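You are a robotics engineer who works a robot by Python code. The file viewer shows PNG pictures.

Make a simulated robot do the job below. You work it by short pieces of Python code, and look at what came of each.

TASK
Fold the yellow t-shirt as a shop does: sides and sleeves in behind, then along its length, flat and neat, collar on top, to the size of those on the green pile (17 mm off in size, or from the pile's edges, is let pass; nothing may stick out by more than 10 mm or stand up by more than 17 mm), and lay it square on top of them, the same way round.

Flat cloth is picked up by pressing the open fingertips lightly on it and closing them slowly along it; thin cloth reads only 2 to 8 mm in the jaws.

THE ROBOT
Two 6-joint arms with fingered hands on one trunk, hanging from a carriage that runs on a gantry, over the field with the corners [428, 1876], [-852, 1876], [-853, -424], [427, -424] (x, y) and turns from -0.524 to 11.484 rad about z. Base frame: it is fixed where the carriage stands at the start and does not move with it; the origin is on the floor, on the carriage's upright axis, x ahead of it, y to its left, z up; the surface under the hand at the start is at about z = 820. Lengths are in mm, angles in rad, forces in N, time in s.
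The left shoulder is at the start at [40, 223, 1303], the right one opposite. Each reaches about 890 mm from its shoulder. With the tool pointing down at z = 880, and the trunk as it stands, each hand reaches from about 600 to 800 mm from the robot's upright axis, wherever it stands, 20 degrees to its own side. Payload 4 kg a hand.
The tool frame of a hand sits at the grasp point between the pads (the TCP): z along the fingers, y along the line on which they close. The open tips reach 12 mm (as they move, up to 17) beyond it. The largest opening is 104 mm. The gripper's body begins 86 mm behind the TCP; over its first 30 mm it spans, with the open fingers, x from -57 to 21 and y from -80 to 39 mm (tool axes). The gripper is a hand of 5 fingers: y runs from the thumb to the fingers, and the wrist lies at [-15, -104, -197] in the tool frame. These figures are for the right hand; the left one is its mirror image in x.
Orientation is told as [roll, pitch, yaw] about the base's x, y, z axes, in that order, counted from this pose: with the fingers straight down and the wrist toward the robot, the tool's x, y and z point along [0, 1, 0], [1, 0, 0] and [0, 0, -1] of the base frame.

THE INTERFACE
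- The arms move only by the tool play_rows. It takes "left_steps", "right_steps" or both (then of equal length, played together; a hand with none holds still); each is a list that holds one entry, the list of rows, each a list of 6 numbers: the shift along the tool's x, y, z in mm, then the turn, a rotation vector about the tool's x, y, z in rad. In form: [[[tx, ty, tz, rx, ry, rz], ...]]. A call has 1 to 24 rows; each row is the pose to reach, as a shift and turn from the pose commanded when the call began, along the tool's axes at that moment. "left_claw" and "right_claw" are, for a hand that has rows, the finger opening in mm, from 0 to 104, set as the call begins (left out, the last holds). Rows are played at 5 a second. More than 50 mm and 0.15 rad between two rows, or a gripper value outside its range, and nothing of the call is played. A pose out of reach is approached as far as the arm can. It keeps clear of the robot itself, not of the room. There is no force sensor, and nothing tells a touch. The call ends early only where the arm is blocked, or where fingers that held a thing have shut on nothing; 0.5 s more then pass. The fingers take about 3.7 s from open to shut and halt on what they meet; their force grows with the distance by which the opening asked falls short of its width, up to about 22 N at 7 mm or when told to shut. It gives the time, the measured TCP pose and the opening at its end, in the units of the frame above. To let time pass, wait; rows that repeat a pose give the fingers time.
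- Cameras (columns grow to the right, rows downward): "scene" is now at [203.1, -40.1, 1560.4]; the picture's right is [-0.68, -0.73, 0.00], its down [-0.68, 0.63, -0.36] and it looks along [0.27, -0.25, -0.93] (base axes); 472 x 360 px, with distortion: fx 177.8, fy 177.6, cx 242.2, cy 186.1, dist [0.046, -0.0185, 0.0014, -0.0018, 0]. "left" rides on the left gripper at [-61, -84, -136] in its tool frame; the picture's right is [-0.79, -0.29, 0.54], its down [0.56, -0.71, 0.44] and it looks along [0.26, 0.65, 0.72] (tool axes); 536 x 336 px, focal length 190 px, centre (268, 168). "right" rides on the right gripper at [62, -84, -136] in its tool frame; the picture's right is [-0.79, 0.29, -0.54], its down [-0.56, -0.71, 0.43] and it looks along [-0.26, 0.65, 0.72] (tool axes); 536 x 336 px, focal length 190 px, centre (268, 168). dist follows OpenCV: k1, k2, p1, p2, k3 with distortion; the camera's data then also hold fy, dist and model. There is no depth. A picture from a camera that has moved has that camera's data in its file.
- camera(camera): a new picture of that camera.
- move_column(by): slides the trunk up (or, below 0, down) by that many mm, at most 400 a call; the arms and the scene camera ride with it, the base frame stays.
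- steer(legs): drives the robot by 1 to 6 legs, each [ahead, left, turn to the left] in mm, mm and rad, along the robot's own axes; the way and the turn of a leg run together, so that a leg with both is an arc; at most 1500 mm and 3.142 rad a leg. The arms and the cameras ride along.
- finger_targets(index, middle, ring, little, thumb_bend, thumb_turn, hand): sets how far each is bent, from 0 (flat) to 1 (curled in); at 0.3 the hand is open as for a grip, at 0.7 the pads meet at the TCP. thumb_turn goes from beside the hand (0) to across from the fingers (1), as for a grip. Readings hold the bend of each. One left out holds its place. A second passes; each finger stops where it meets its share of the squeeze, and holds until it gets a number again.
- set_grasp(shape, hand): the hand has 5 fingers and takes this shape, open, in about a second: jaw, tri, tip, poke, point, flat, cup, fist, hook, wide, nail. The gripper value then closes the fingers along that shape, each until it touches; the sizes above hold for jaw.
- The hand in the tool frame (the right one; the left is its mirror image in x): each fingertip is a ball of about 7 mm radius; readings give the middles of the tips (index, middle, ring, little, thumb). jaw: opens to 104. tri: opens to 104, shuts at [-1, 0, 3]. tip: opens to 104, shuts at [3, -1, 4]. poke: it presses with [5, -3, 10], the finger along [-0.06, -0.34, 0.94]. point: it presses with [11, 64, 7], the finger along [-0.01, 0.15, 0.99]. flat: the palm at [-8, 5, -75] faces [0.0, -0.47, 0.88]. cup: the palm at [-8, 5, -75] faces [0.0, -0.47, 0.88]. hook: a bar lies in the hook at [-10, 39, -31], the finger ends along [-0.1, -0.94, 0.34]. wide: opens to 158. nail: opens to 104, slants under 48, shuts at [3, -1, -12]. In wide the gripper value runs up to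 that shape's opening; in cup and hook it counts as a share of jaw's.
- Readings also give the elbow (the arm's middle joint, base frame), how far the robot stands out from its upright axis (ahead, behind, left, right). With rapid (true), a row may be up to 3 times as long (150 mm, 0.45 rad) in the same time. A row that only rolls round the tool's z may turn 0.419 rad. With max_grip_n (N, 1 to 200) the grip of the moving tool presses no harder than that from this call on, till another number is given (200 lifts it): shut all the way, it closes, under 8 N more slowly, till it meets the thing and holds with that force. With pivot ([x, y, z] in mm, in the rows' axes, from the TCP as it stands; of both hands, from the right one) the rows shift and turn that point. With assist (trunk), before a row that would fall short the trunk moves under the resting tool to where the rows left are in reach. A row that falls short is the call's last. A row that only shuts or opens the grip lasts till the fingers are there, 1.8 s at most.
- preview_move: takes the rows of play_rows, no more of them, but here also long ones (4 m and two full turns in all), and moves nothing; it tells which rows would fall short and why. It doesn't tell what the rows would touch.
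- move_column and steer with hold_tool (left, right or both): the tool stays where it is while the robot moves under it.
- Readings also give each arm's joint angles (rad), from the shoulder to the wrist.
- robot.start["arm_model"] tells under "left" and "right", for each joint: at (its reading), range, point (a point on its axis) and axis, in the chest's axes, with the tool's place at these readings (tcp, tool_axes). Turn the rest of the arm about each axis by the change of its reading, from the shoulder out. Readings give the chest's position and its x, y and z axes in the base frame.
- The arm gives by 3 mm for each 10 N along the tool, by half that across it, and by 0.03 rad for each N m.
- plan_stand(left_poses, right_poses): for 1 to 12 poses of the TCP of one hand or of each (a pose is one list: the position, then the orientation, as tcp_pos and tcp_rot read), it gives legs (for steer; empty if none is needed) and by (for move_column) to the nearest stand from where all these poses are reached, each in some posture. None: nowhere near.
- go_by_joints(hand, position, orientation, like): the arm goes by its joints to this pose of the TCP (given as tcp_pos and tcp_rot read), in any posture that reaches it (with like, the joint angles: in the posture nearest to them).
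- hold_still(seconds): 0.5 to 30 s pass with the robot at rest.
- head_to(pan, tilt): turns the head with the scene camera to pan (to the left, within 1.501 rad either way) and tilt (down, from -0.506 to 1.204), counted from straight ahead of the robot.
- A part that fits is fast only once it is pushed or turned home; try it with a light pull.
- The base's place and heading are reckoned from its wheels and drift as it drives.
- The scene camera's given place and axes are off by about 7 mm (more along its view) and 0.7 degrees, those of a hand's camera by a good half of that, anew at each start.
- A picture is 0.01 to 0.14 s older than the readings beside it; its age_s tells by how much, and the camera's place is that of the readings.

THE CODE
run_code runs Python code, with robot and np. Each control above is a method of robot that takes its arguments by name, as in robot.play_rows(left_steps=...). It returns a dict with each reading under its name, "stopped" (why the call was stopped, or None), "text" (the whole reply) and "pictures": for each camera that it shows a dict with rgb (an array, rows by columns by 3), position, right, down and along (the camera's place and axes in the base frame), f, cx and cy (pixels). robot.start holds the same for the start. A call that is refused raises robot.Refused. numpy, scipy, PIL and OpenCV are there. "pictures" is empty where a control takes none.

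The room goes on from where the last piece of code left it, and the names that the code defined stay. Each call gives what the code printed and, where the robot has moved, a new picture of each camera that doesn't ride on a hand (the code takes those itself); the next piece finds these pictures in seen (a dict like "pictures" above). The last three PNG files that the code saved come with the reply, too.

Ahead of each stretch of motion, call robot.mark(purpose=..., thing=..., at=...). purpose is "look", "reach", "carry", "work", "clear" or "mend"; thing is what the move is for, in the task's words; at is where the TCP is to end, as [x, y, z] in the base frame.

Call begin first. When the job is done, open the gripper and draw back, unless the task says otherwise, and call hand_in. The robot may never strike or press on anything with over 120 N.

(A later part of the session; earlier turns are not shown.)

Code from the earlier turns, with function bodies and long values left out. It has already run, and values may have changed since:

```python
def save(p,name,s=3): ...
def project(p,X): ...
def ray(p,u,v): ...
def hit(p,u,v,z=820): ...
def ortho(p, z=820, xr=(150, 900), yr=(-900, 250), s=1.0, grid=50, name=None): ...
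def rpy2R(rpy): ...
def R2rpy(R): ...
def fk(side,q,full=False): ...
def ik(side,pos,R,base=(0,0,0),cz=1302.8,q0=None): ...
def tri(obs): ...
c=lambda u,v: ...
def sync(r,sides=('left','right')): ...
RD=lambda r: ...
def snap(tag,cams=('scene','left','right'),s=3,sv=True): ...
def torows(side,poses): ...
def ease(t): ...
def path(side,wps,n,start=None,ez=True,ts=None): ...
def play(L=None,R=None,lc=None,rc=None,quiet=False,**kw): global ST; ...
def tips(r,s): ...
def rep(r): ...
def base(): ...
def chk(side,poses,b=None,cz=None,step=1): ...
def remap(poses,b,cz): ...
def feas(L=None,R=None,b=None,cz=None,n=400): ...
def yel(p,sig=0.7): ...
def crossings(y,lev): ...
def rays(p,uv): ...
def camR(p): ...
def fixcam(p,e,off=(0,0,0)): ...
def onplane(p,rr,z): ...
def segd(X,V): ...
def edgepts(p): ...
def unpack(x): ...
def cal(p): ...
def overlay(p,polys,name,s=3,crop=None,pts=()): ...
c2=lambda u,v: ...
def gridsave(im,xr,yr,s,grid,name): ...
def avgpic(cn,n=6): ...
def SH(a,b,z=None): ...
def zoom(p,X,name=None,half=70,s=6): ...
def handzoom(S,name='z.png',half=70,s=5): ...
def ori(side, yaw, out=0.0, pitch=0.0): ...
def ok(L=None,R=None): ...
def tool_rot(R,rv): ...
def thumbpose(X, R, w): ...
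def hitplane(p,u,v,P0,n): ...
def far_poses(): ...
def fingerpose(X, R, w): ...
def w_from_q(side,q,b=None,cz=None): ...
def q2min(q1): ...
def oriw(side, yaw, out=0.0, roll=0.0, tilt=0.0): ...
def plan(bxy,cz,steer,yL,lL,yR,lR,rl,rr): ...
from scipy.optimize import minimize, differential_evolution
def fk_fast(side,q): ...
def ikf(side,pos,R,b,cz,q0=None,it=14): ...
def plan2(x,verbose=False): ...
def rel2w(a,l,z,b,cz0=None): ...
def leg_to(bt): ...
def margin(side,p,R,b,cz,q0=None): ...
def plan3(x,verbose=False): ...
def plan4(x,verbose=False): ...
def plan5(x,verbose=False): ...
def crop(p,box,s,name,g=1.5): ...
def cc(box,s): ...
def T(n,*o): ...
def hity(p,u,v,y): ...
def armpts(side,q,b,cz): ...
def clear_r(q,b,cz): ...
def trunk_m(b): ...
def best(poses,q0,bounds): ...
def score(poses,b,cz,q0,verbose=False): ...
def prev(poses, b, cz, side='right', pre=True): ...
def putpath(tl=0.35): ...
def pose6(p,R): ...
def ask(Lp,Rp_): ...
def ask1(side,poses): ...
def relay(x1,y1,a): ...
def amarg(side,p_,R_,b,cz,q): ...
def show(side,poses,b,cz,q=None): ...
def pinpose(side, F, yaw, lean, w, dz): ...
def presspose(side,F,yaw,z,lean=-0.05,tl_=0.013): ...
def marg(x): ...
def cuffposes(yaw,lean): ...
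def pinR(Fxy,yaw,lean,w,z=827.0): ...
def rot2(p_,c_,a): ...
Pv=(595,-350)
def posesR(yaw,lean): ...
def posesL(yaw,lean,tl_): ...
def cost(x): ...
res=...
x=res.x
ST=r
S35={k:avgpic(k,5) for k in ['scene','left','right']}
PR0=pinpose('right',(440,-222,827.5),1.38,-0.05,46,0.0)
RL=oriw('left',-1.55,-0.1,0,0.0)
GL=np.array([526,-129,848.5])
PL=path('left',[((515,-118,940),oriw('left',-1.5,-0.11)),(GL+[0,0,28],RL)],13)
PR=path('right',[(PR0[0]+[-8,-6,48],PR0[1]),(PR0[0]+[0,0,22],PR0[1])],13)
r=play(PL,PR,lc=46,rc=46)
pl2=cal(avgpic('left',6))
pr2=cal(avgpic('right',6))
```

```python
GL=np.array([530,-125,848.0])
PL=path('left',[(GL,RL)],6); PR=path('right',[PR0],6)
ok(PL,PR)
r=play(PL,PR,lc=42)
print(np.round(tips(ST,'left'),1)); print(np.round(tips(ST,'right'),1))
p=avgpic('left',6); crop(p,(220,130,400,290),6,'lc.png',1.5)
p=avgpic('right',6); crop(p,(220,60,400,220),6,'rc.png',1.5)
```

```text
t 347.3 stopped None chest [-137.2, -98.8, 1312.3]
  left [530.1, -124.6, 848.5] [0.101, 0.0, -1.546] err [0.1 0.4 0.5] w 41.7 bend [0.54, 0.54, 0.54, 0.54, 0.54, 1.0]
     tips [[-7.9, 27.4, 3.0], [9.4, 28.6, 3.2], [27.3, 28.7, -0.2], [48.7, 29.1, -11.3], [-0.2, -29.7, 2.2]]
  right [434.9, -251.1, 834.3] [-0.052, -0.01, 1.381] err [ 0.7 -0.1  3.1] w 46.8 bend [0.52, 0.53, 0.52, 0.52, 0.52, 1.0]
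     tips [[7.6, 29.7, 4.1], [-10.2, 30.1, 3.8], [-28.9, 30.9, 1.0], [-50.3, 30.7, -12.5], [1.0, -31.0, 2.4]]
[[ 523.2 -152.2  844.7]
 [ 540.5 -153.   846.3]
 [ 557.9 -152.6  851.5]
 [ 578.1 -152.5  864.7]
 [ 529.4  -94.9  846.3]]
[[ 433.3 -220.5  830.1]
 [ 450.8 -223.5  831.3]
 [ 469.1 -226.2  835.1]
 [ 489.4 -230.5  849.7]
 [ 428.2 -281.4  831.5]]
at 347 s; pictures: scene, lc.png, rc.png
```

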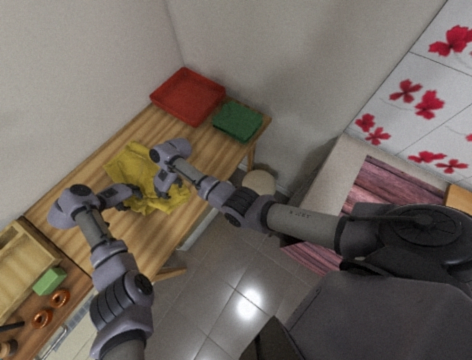

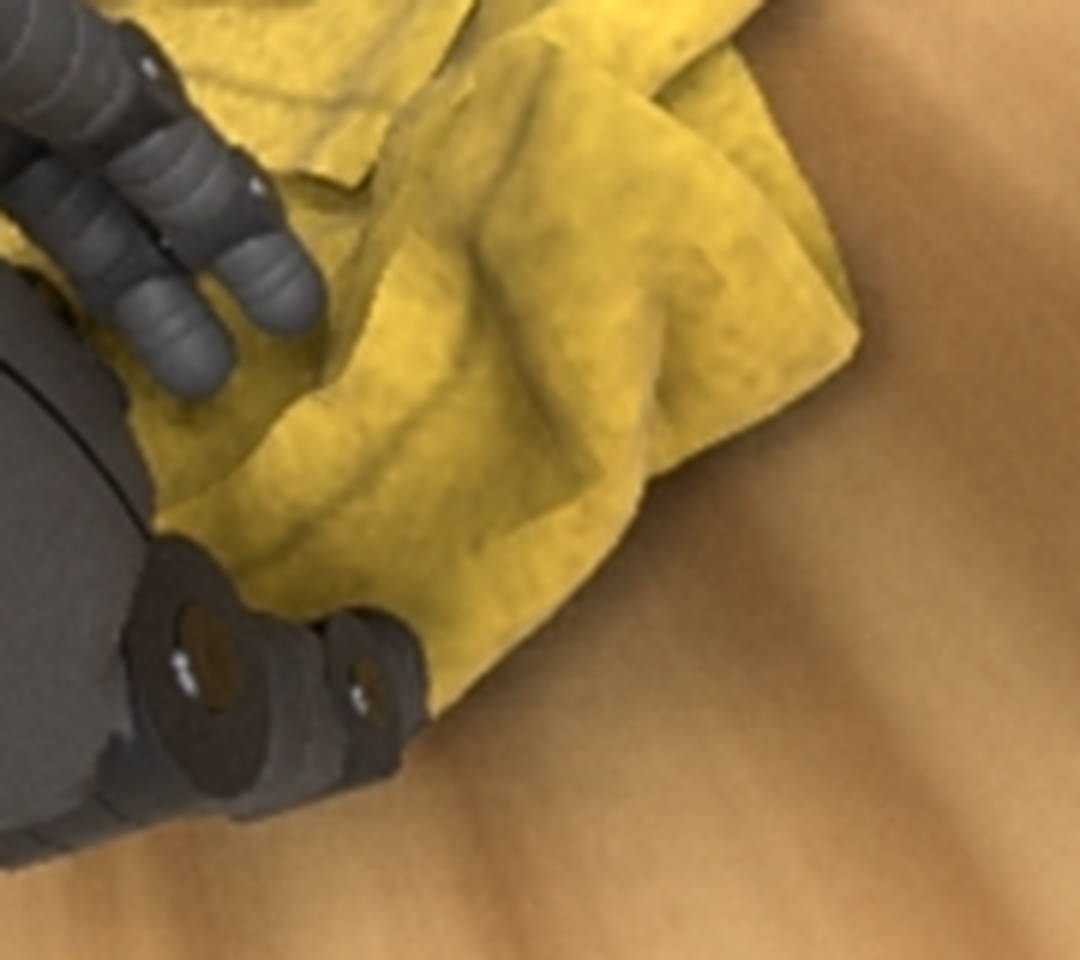

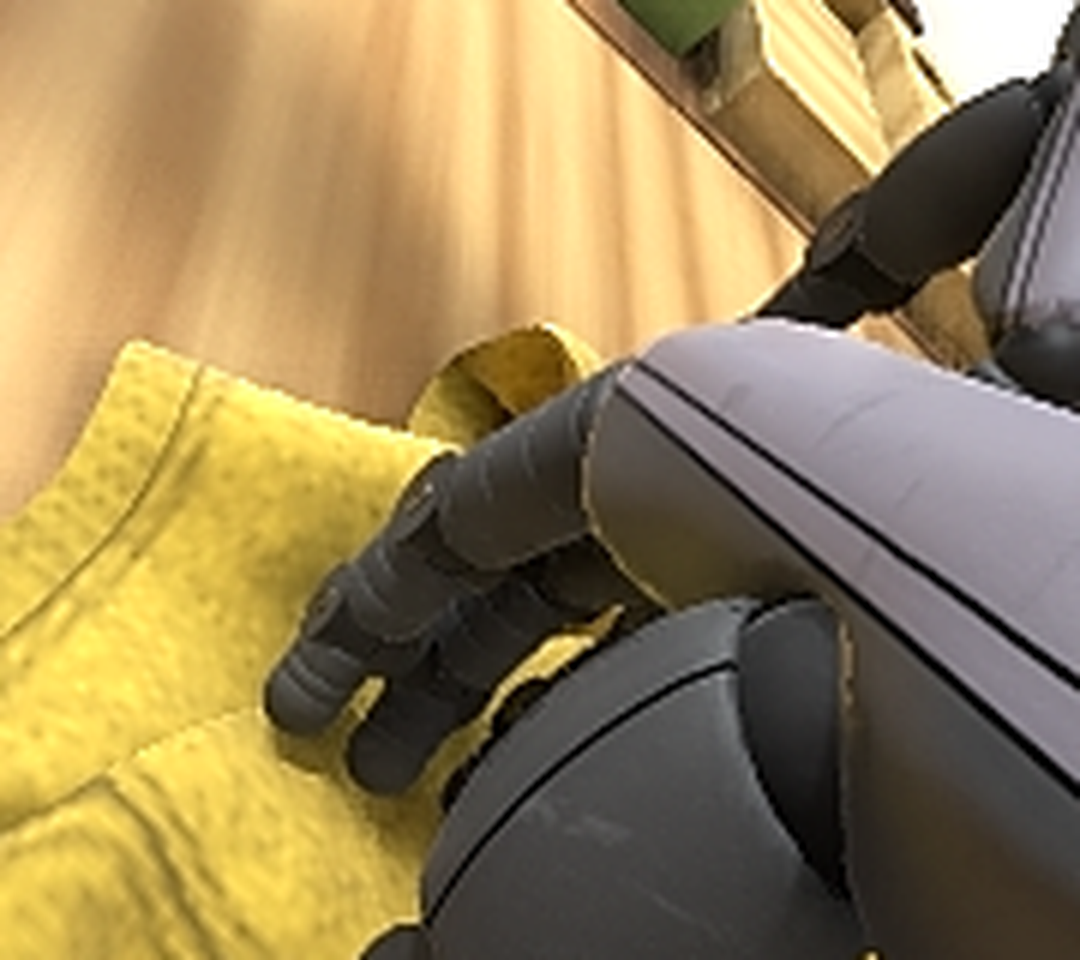

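```python
G2=GL+[0,2,-2.0]
PL=path('left',[(G2,RL)],5)+[(G2,RL)]*4
r=play(PL,None,lc=0,quiet=True)
print(np.round(tips(ST,'left'),1),ST['left_width'])
p=avgpic('left',4); crop(p,(220,110,420,290),5,'lc0.png',1.5)
PL=path('left',[((524,-104,868),oriw('left',-1.55,-0.1,0,0.08))],5)
ok(PL,None)
r=play(PL,None)
p=avgpic('left',4); crop(p,(220,60,460,290),4,'lc.png',1.5)
p=avgpic('right',4); crop(p,(220,40,400,220),6,'rc.png',1.5)
```

```text
[[ 524.6 -126.7  840.6]
 [ 539.6 -119.6  843.9]
 [ 556.  -121.3  848.8]
 [ 570.3 -122.3  862.5]
 [ 531.8 -116.8  843.2]] 0.0
t 353.5 stopped None chest [-137.1, -98.7, 1312.2]
  left [523.9, -103.2, 867.6] [0.105, -0.077, -1.548] err [-0.1  0.8 -0.4] w 0.0 bend [0.69, 0.72, 0.72, 0.72, 0.7, 1.0]
     tips [[-6.0, 4.2, 5.1], [9.5, -2.6, 3.4], [26.2, -0.5, 0.1], [41.8, 0.9, -12.0], [1.7, -5.6, 3.3]]
  right [435.2, -251.1, 834.7] [-0.052, -0.01, 1.381] err [ 1.  -0.1  3.5] w 45.2 bend [0.52, 0.53, 0.52, 0.52, 0.53, 1.0]
     tips [[7.6, 29.7, 4.1], [-10.2, 30.1, 3.8], [-28.9, 30.9, 1.0], [-50.3, 30.7, -12.5], [-0.1, -31.1, 3.9]]
at 354 s; pictures: scene, lc0.png, lc.png, rc.png
```

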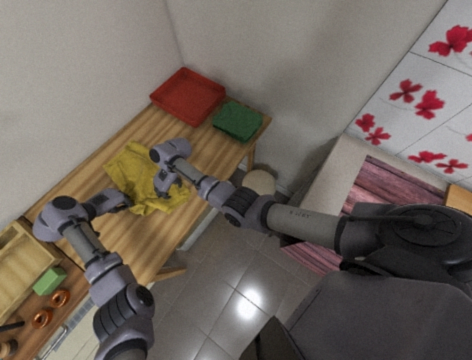

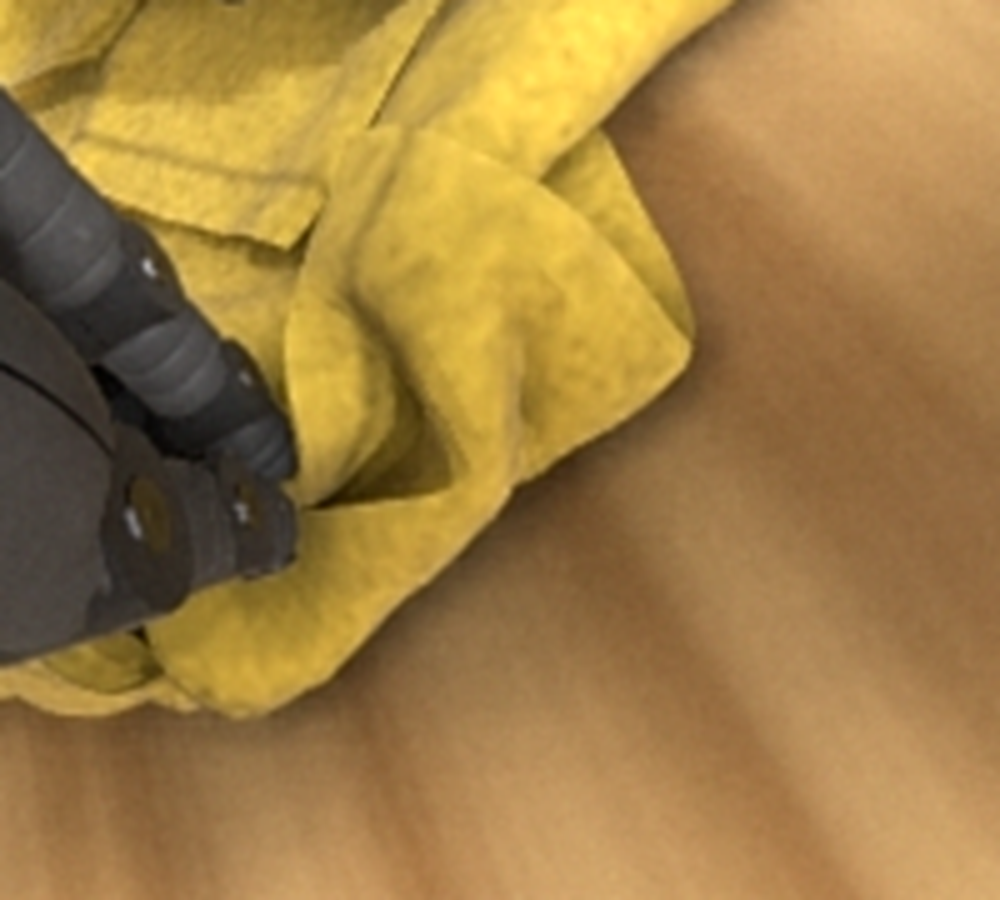

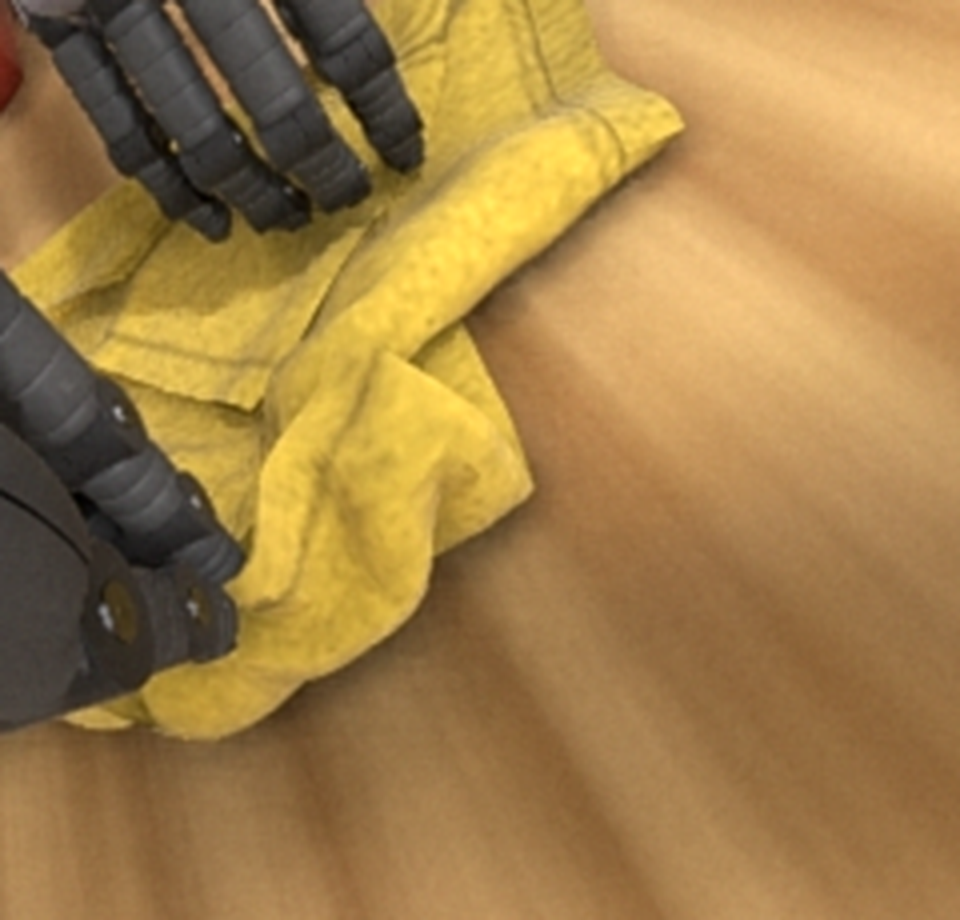

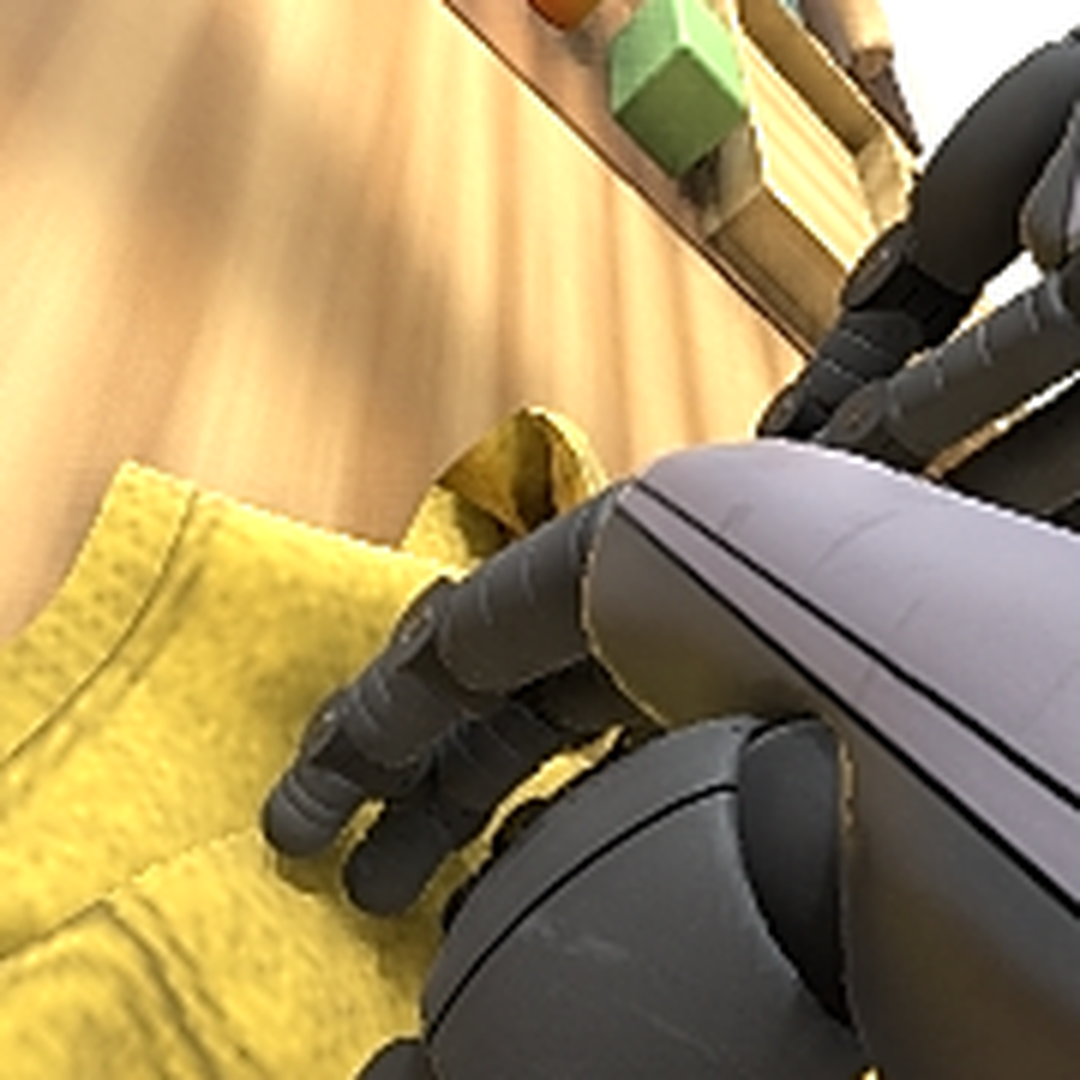

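```python
pl3=cal(avgpic('left',10)); pr3=cal(avgpic('right',10)); ps3=cal(avgpic('scene',10))
crop(ps3,(95,165,165,225),14,'sc.png',1.4)
crop(pl3,(240,150,350,260),9,'lc.png',1.5)
crop(pr3,(280,80,390,150),10,'rc.png',1.7)
print(project(ps3,np.array([[524,-103,863],[524,-125,845]])), project(pr3,np.array([[524,-103,863],[524,-125,845]])))
```

```text
[[128.69561044 205.6674352 ]
 [135.41258804 202.4894441 ]] [[342.1354485  126.71275828]
 [332.81021493 143.88512987]]
at 354 s; pictures: sc.png, lc.png, rc.png
```

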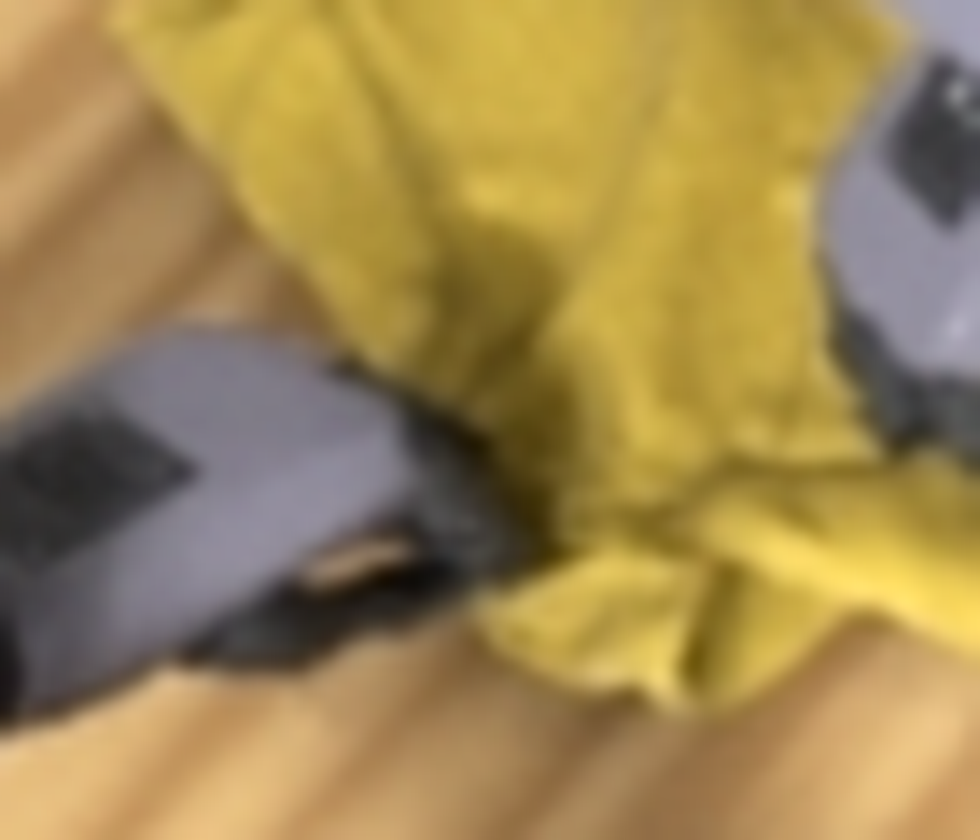

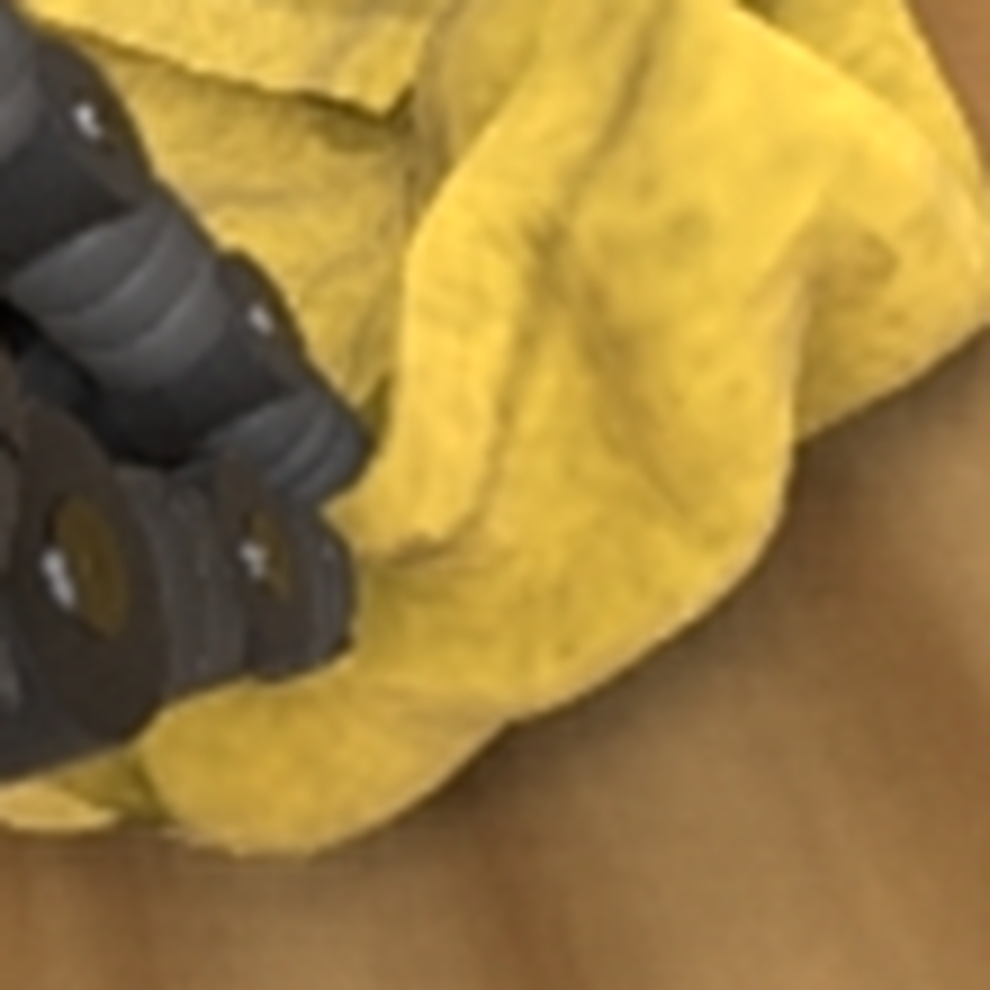

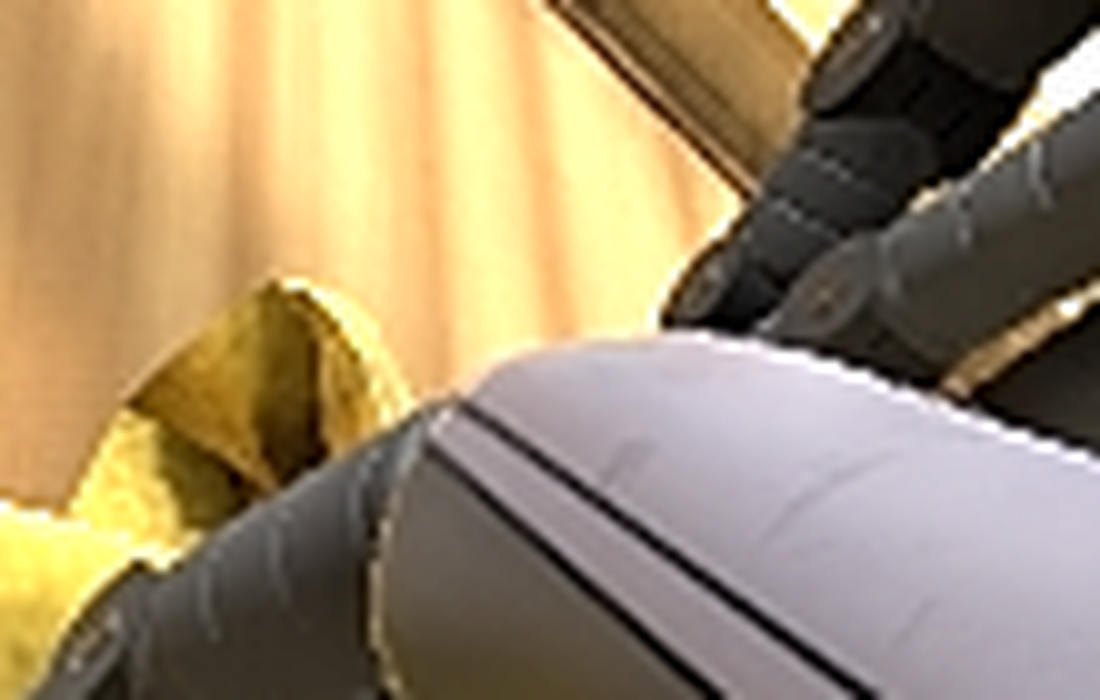

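```python
PL=path('left',[((514,-72,866),oriw('left',-1.55,-0.1,0,0.15))],5)
ok(PL,None)
r=play(PL,None)
p=avgpic('left',4); crop(p,(220,40,460,290),4,'lc.png',1.5)
p=avgpic('right',4); crop(p,(220,40,400,220),6,'rc.png',1.5)
```

```text
t 355.0 stopped None chest [-137.1, -98.7, 1312.2]
  left [513.5, -71.1, 866.2] [0.1, -0.148, -1.548] err [-0.5  0.9  0.2] w 0.0 bend [0.69, 0.72, 0.72, 0.72, 0.7, 1.0]
     tips [[-6.0, 4.2, 5.1], [9.5, -2.6, 3.4], [26.2, -0.5, 0.1], [41.8, 0.9, -12.0], [1.7, -5.6, 3.3]]
  right [435.2, -251.0, 834.5] [-0.052, -0.01, 1.379] err [ 1.  -0.   3.3] w 46.8 bend [0.53, 0.52, 0.52, 0.52, 0.52, 1.0]
     tips [[7.9, 29.5, 3.1], [-10.2, 30.1, 3.8], [-28.9, 30.9, 1.0], [-50.3, 30.7, -12.5], [-0.1, -31.1, 3.9]]
at 355 s; pictures: scene, lc.png, rc.png
```

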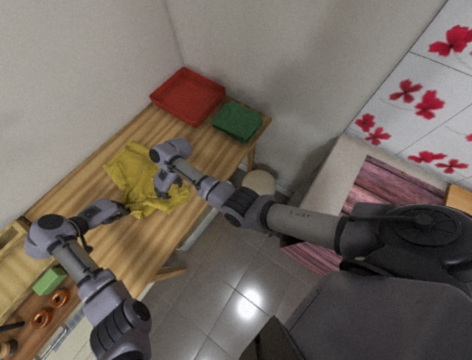

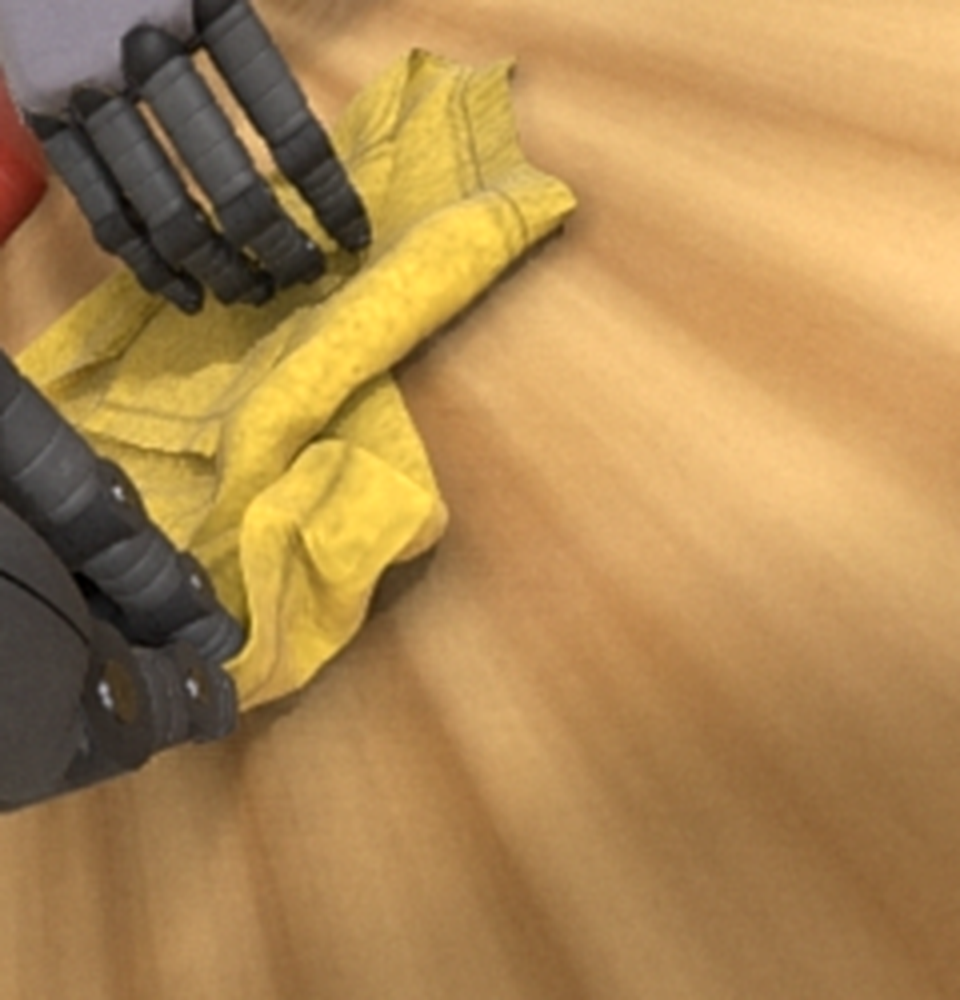

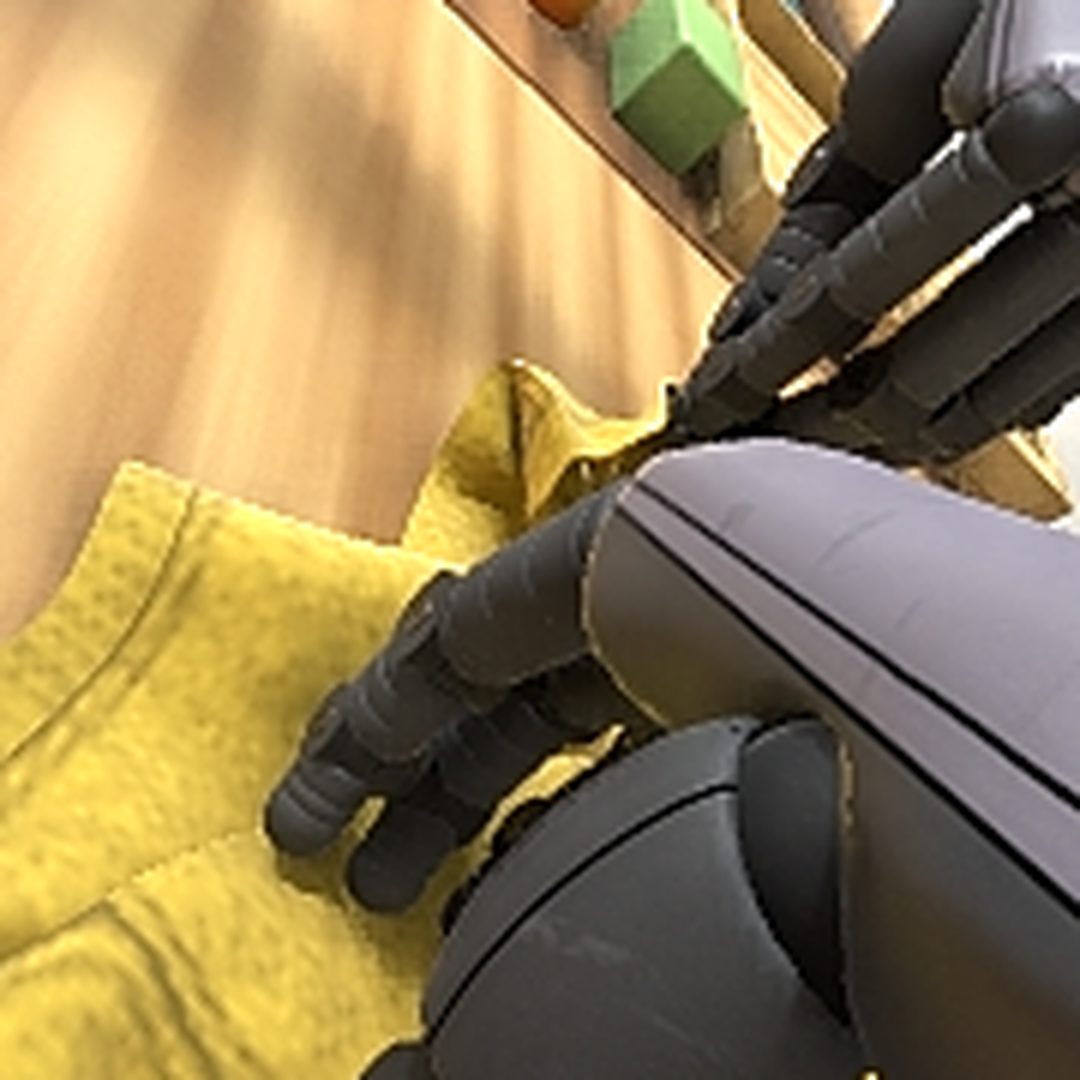

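```python
PR=[]
for t_ in ease(np.arange(1,12)/11):
    a=0.25*t_; Fp=rot2((440,-222),Pv,a)
    PR.append(pinpose('right',(Fp[0],Fp[1],827.5),1.38+a,-0.05,46,0.0))
PL=path('left',[((507,-67,852),oriw('left',-1.45,-0.1,0,0.2))],11)
ok(PL,PR)
robot.mark(purpose='mend',thing='yellow t-shirt, left shoulder pleat',at=PR[-1][0].tolist())
r=play(PL,PR)
S36={k:avgpic(k,5) for k in ['scene','left','right']}
save(S36['right'],'right.png',2); save(S36['left'],'left.png',2)
ortho(cal(S36['scene']),826,(300,860),(-450,0),2,50,'o_scene.png');
```

```text
t 357.8 stopped None chest [-136.8, -98.7, 1312.3]
  left [507.1, -65.9, 852.0] [0.098, -0.199, -1.452] err [0.1 1.1 0. ] w 0.0 bend [0.69, 0.72, 0.72, 0.72, 0.7, 1.0]
     tips [[-6.0, 4.2, 5.1], [9.5, -2.6, 3.4], [26.2, -0.5, 0.1], [41.8, 0.9, -12.0], [1.7, -5.6, 3.3]]
  right [417.2, -293.1, 834.8] [-0.058, -0.014, 1.632] err [2.5 0.7 3.6] w 45.6 bend [0.52, 0.52, 0.52, 0.52, 0.52, 1.0]
     tips [[8.3, 30.1, 3.7], [-10.2, 30.1, 3.8], [-28.9, 30.9, 1.0], [-50.3, 30.7, -12.5], [-0.1, -31.1, 3.9]]
at 359 s; pictures: scene, right.png, left.png, o_scene.png
```

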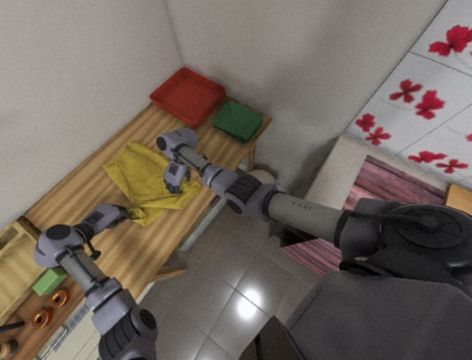

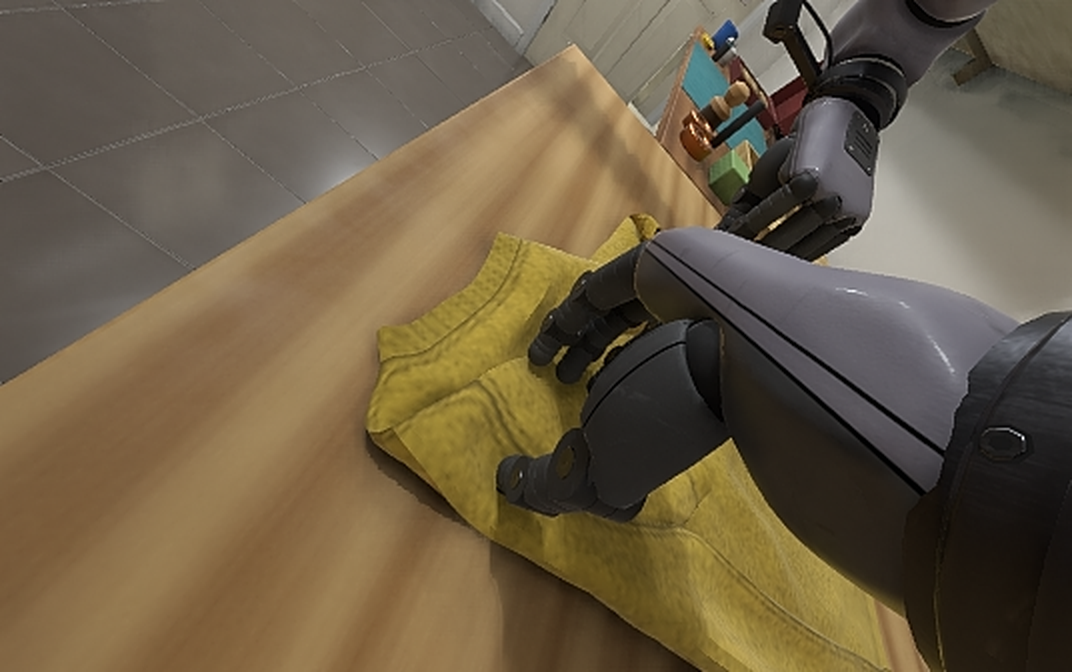

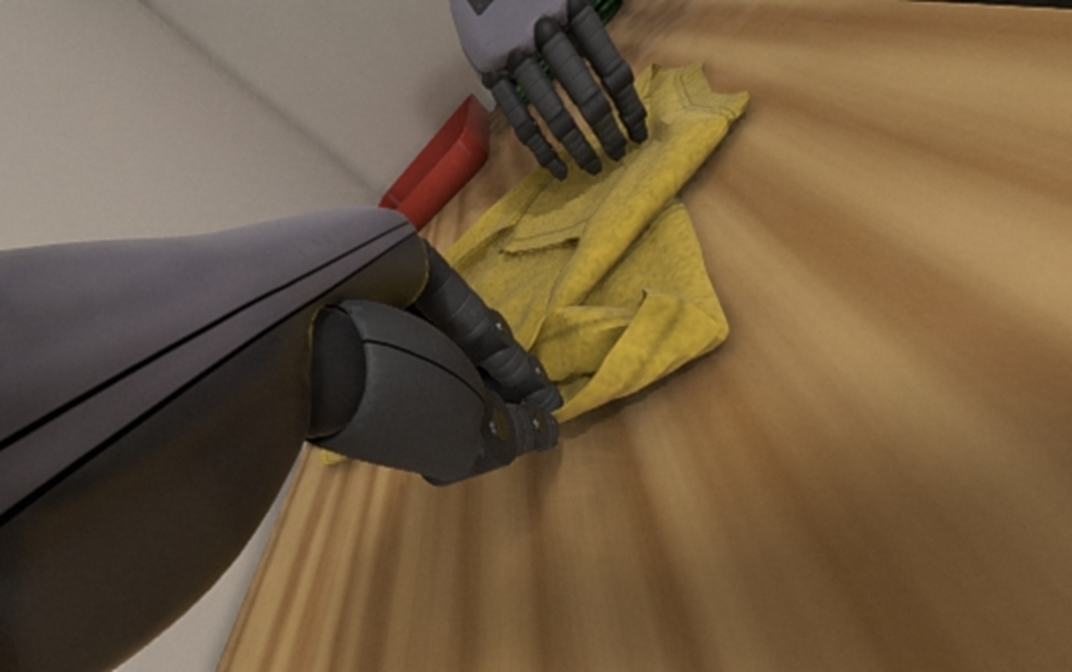

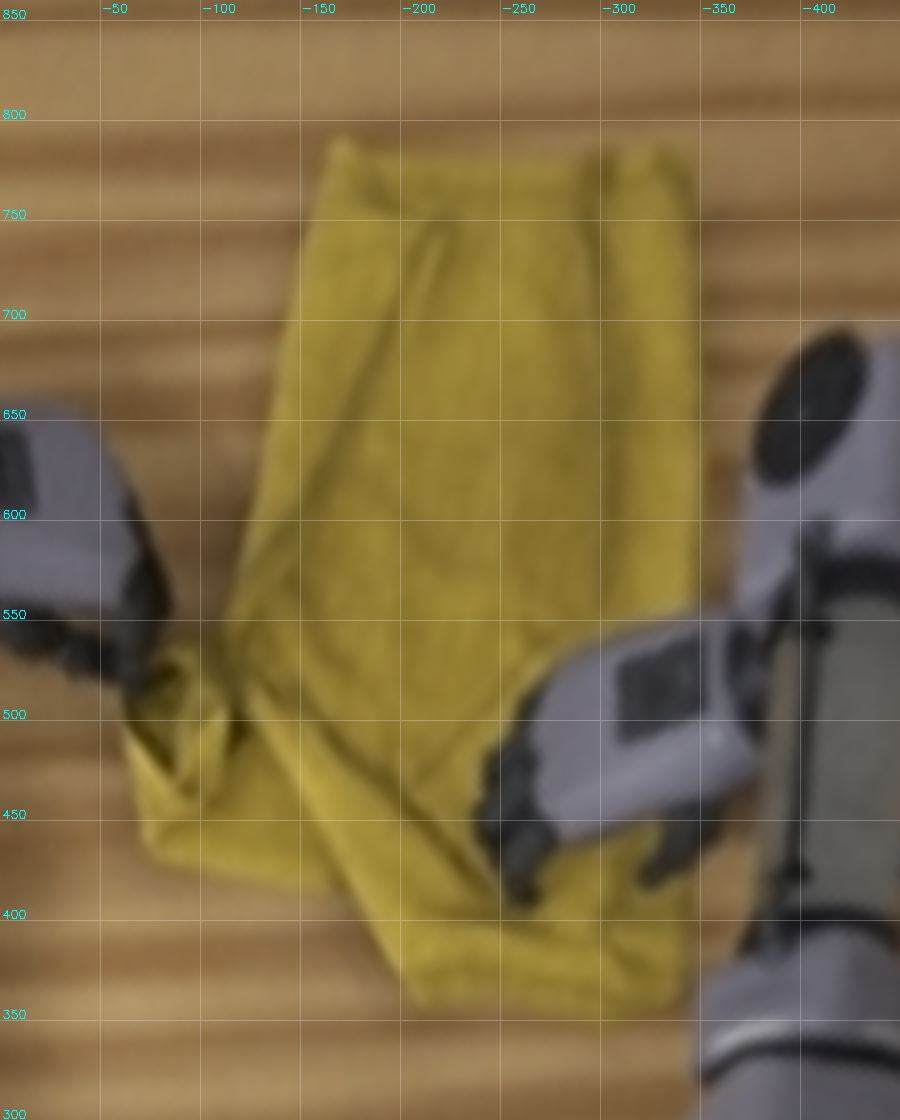

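```python
PL=path('left',[((527,-38,846),oriw('left',-1.62,-0.1,0,0.3))],7)
ok(PL,None)
r=play(PL,None)
S36={k:avgpic(k,5) for k in ['scene','left','right']}
save(S36['right'],'right.png',2); save(S36['left'],'left.png',2)
ortho(cal(S36['scene']),826,(300,860),(-450,0),2,50,'o_scene.png');
```

```text
t 360.6 stopped None chest [-136.9, -98.7, 1312.2]
  left [526.2, -37.4, 846.5] [0.105, -0.297, -1.621] err [-0.8  0.6  0.5] w 0.0 bend [0.69, 0.72, 0.72, 0.72, 0.7, 1.0]
     tips [[-6.0, 4.2, 5.1], [9.5, -2.6, 3.4], [26.2, -0.5, 0.1], [41.8, 0.9, -12.0], [1.7, -5.6, 3.3]]
  right [416.8, -293.6, 834.5] [-0.058, -0.01, 1.632] err [2.1 0.2 3.3] w 46.0 bend [0.53, 0.52, 0.52, 0.52, 0.52, 1.0]
     tips [[7.4, 29.7, 3.2], [-10.2, 30.1, 3.8], [-28.9, 30.9, 1.0], [-50.3, 30.7, -12.5], [-0.1, -31.1, 3.9]]
at 361 s; pictures: scene, right.png, left.png, o_scene.png
```

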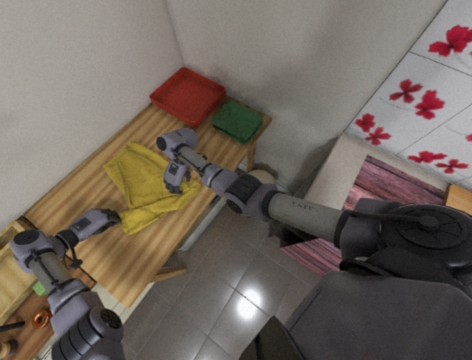

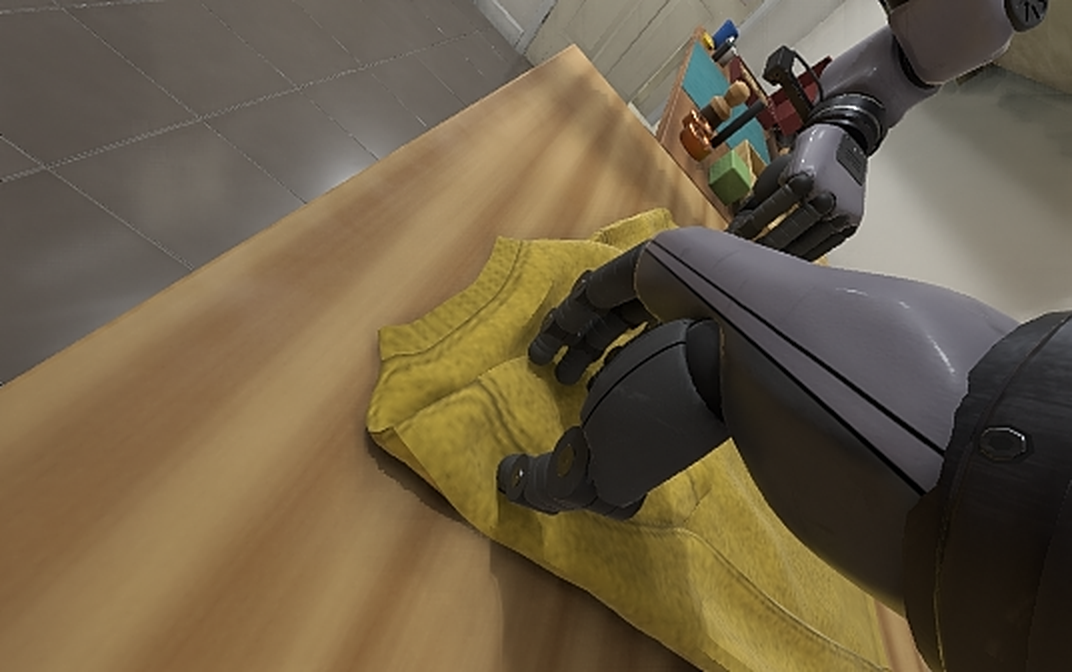

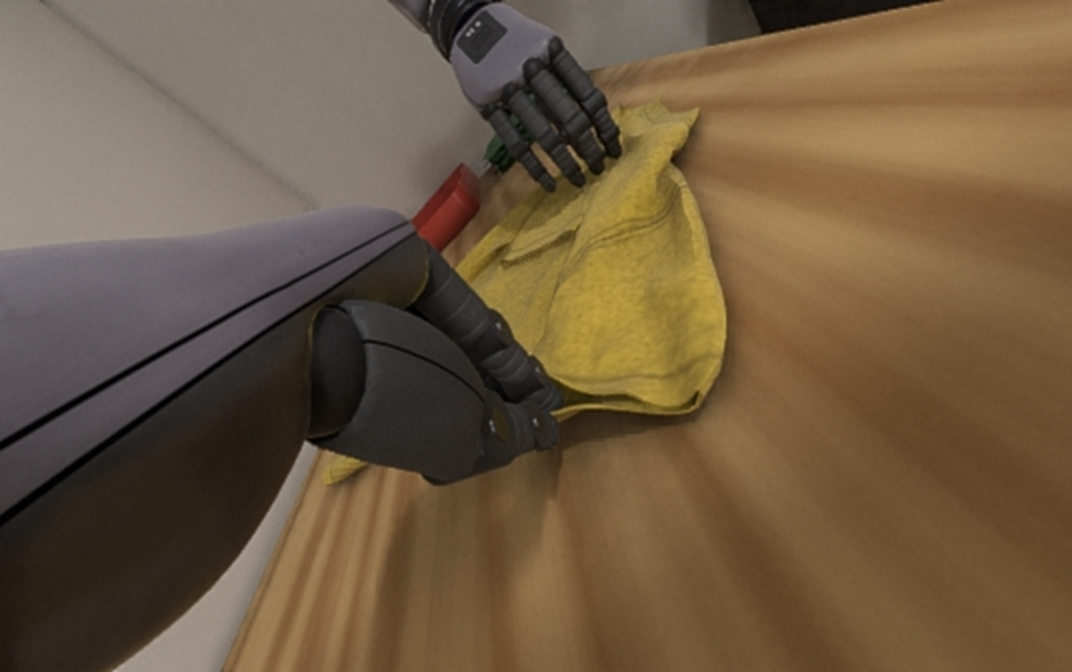

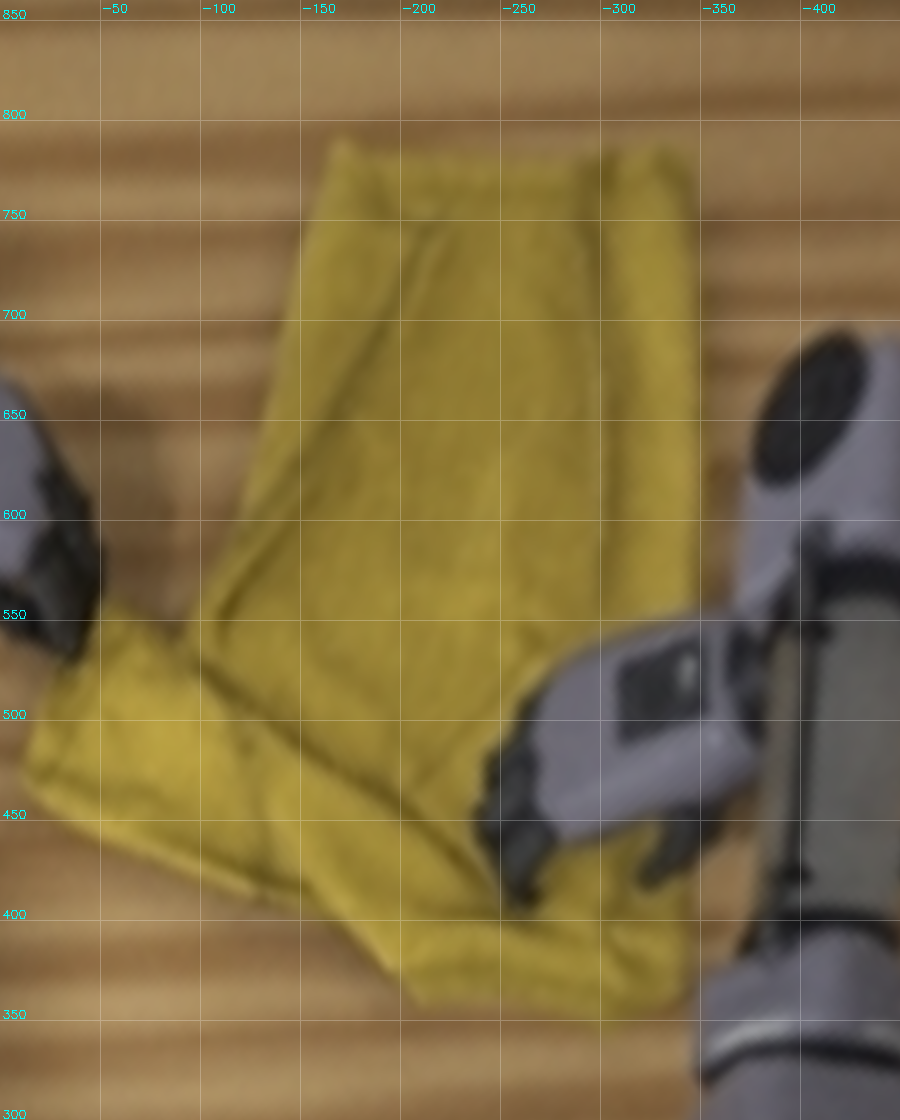

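```python
pl4=cal(avgpic('left',10)); pr4=cal(avgpic('right',10))
crop(pl4,(240,40,380,220),6,'lc.png',1.4)
crop(pr4,(180,90,350,200),7,'rc.png',1.6)
ortho(pl4,826,(330,620),(-330,0),3,25,'o_left.png');
```

```text
at 361 s; pictures: lc.png, rc.png, o_left.png
```

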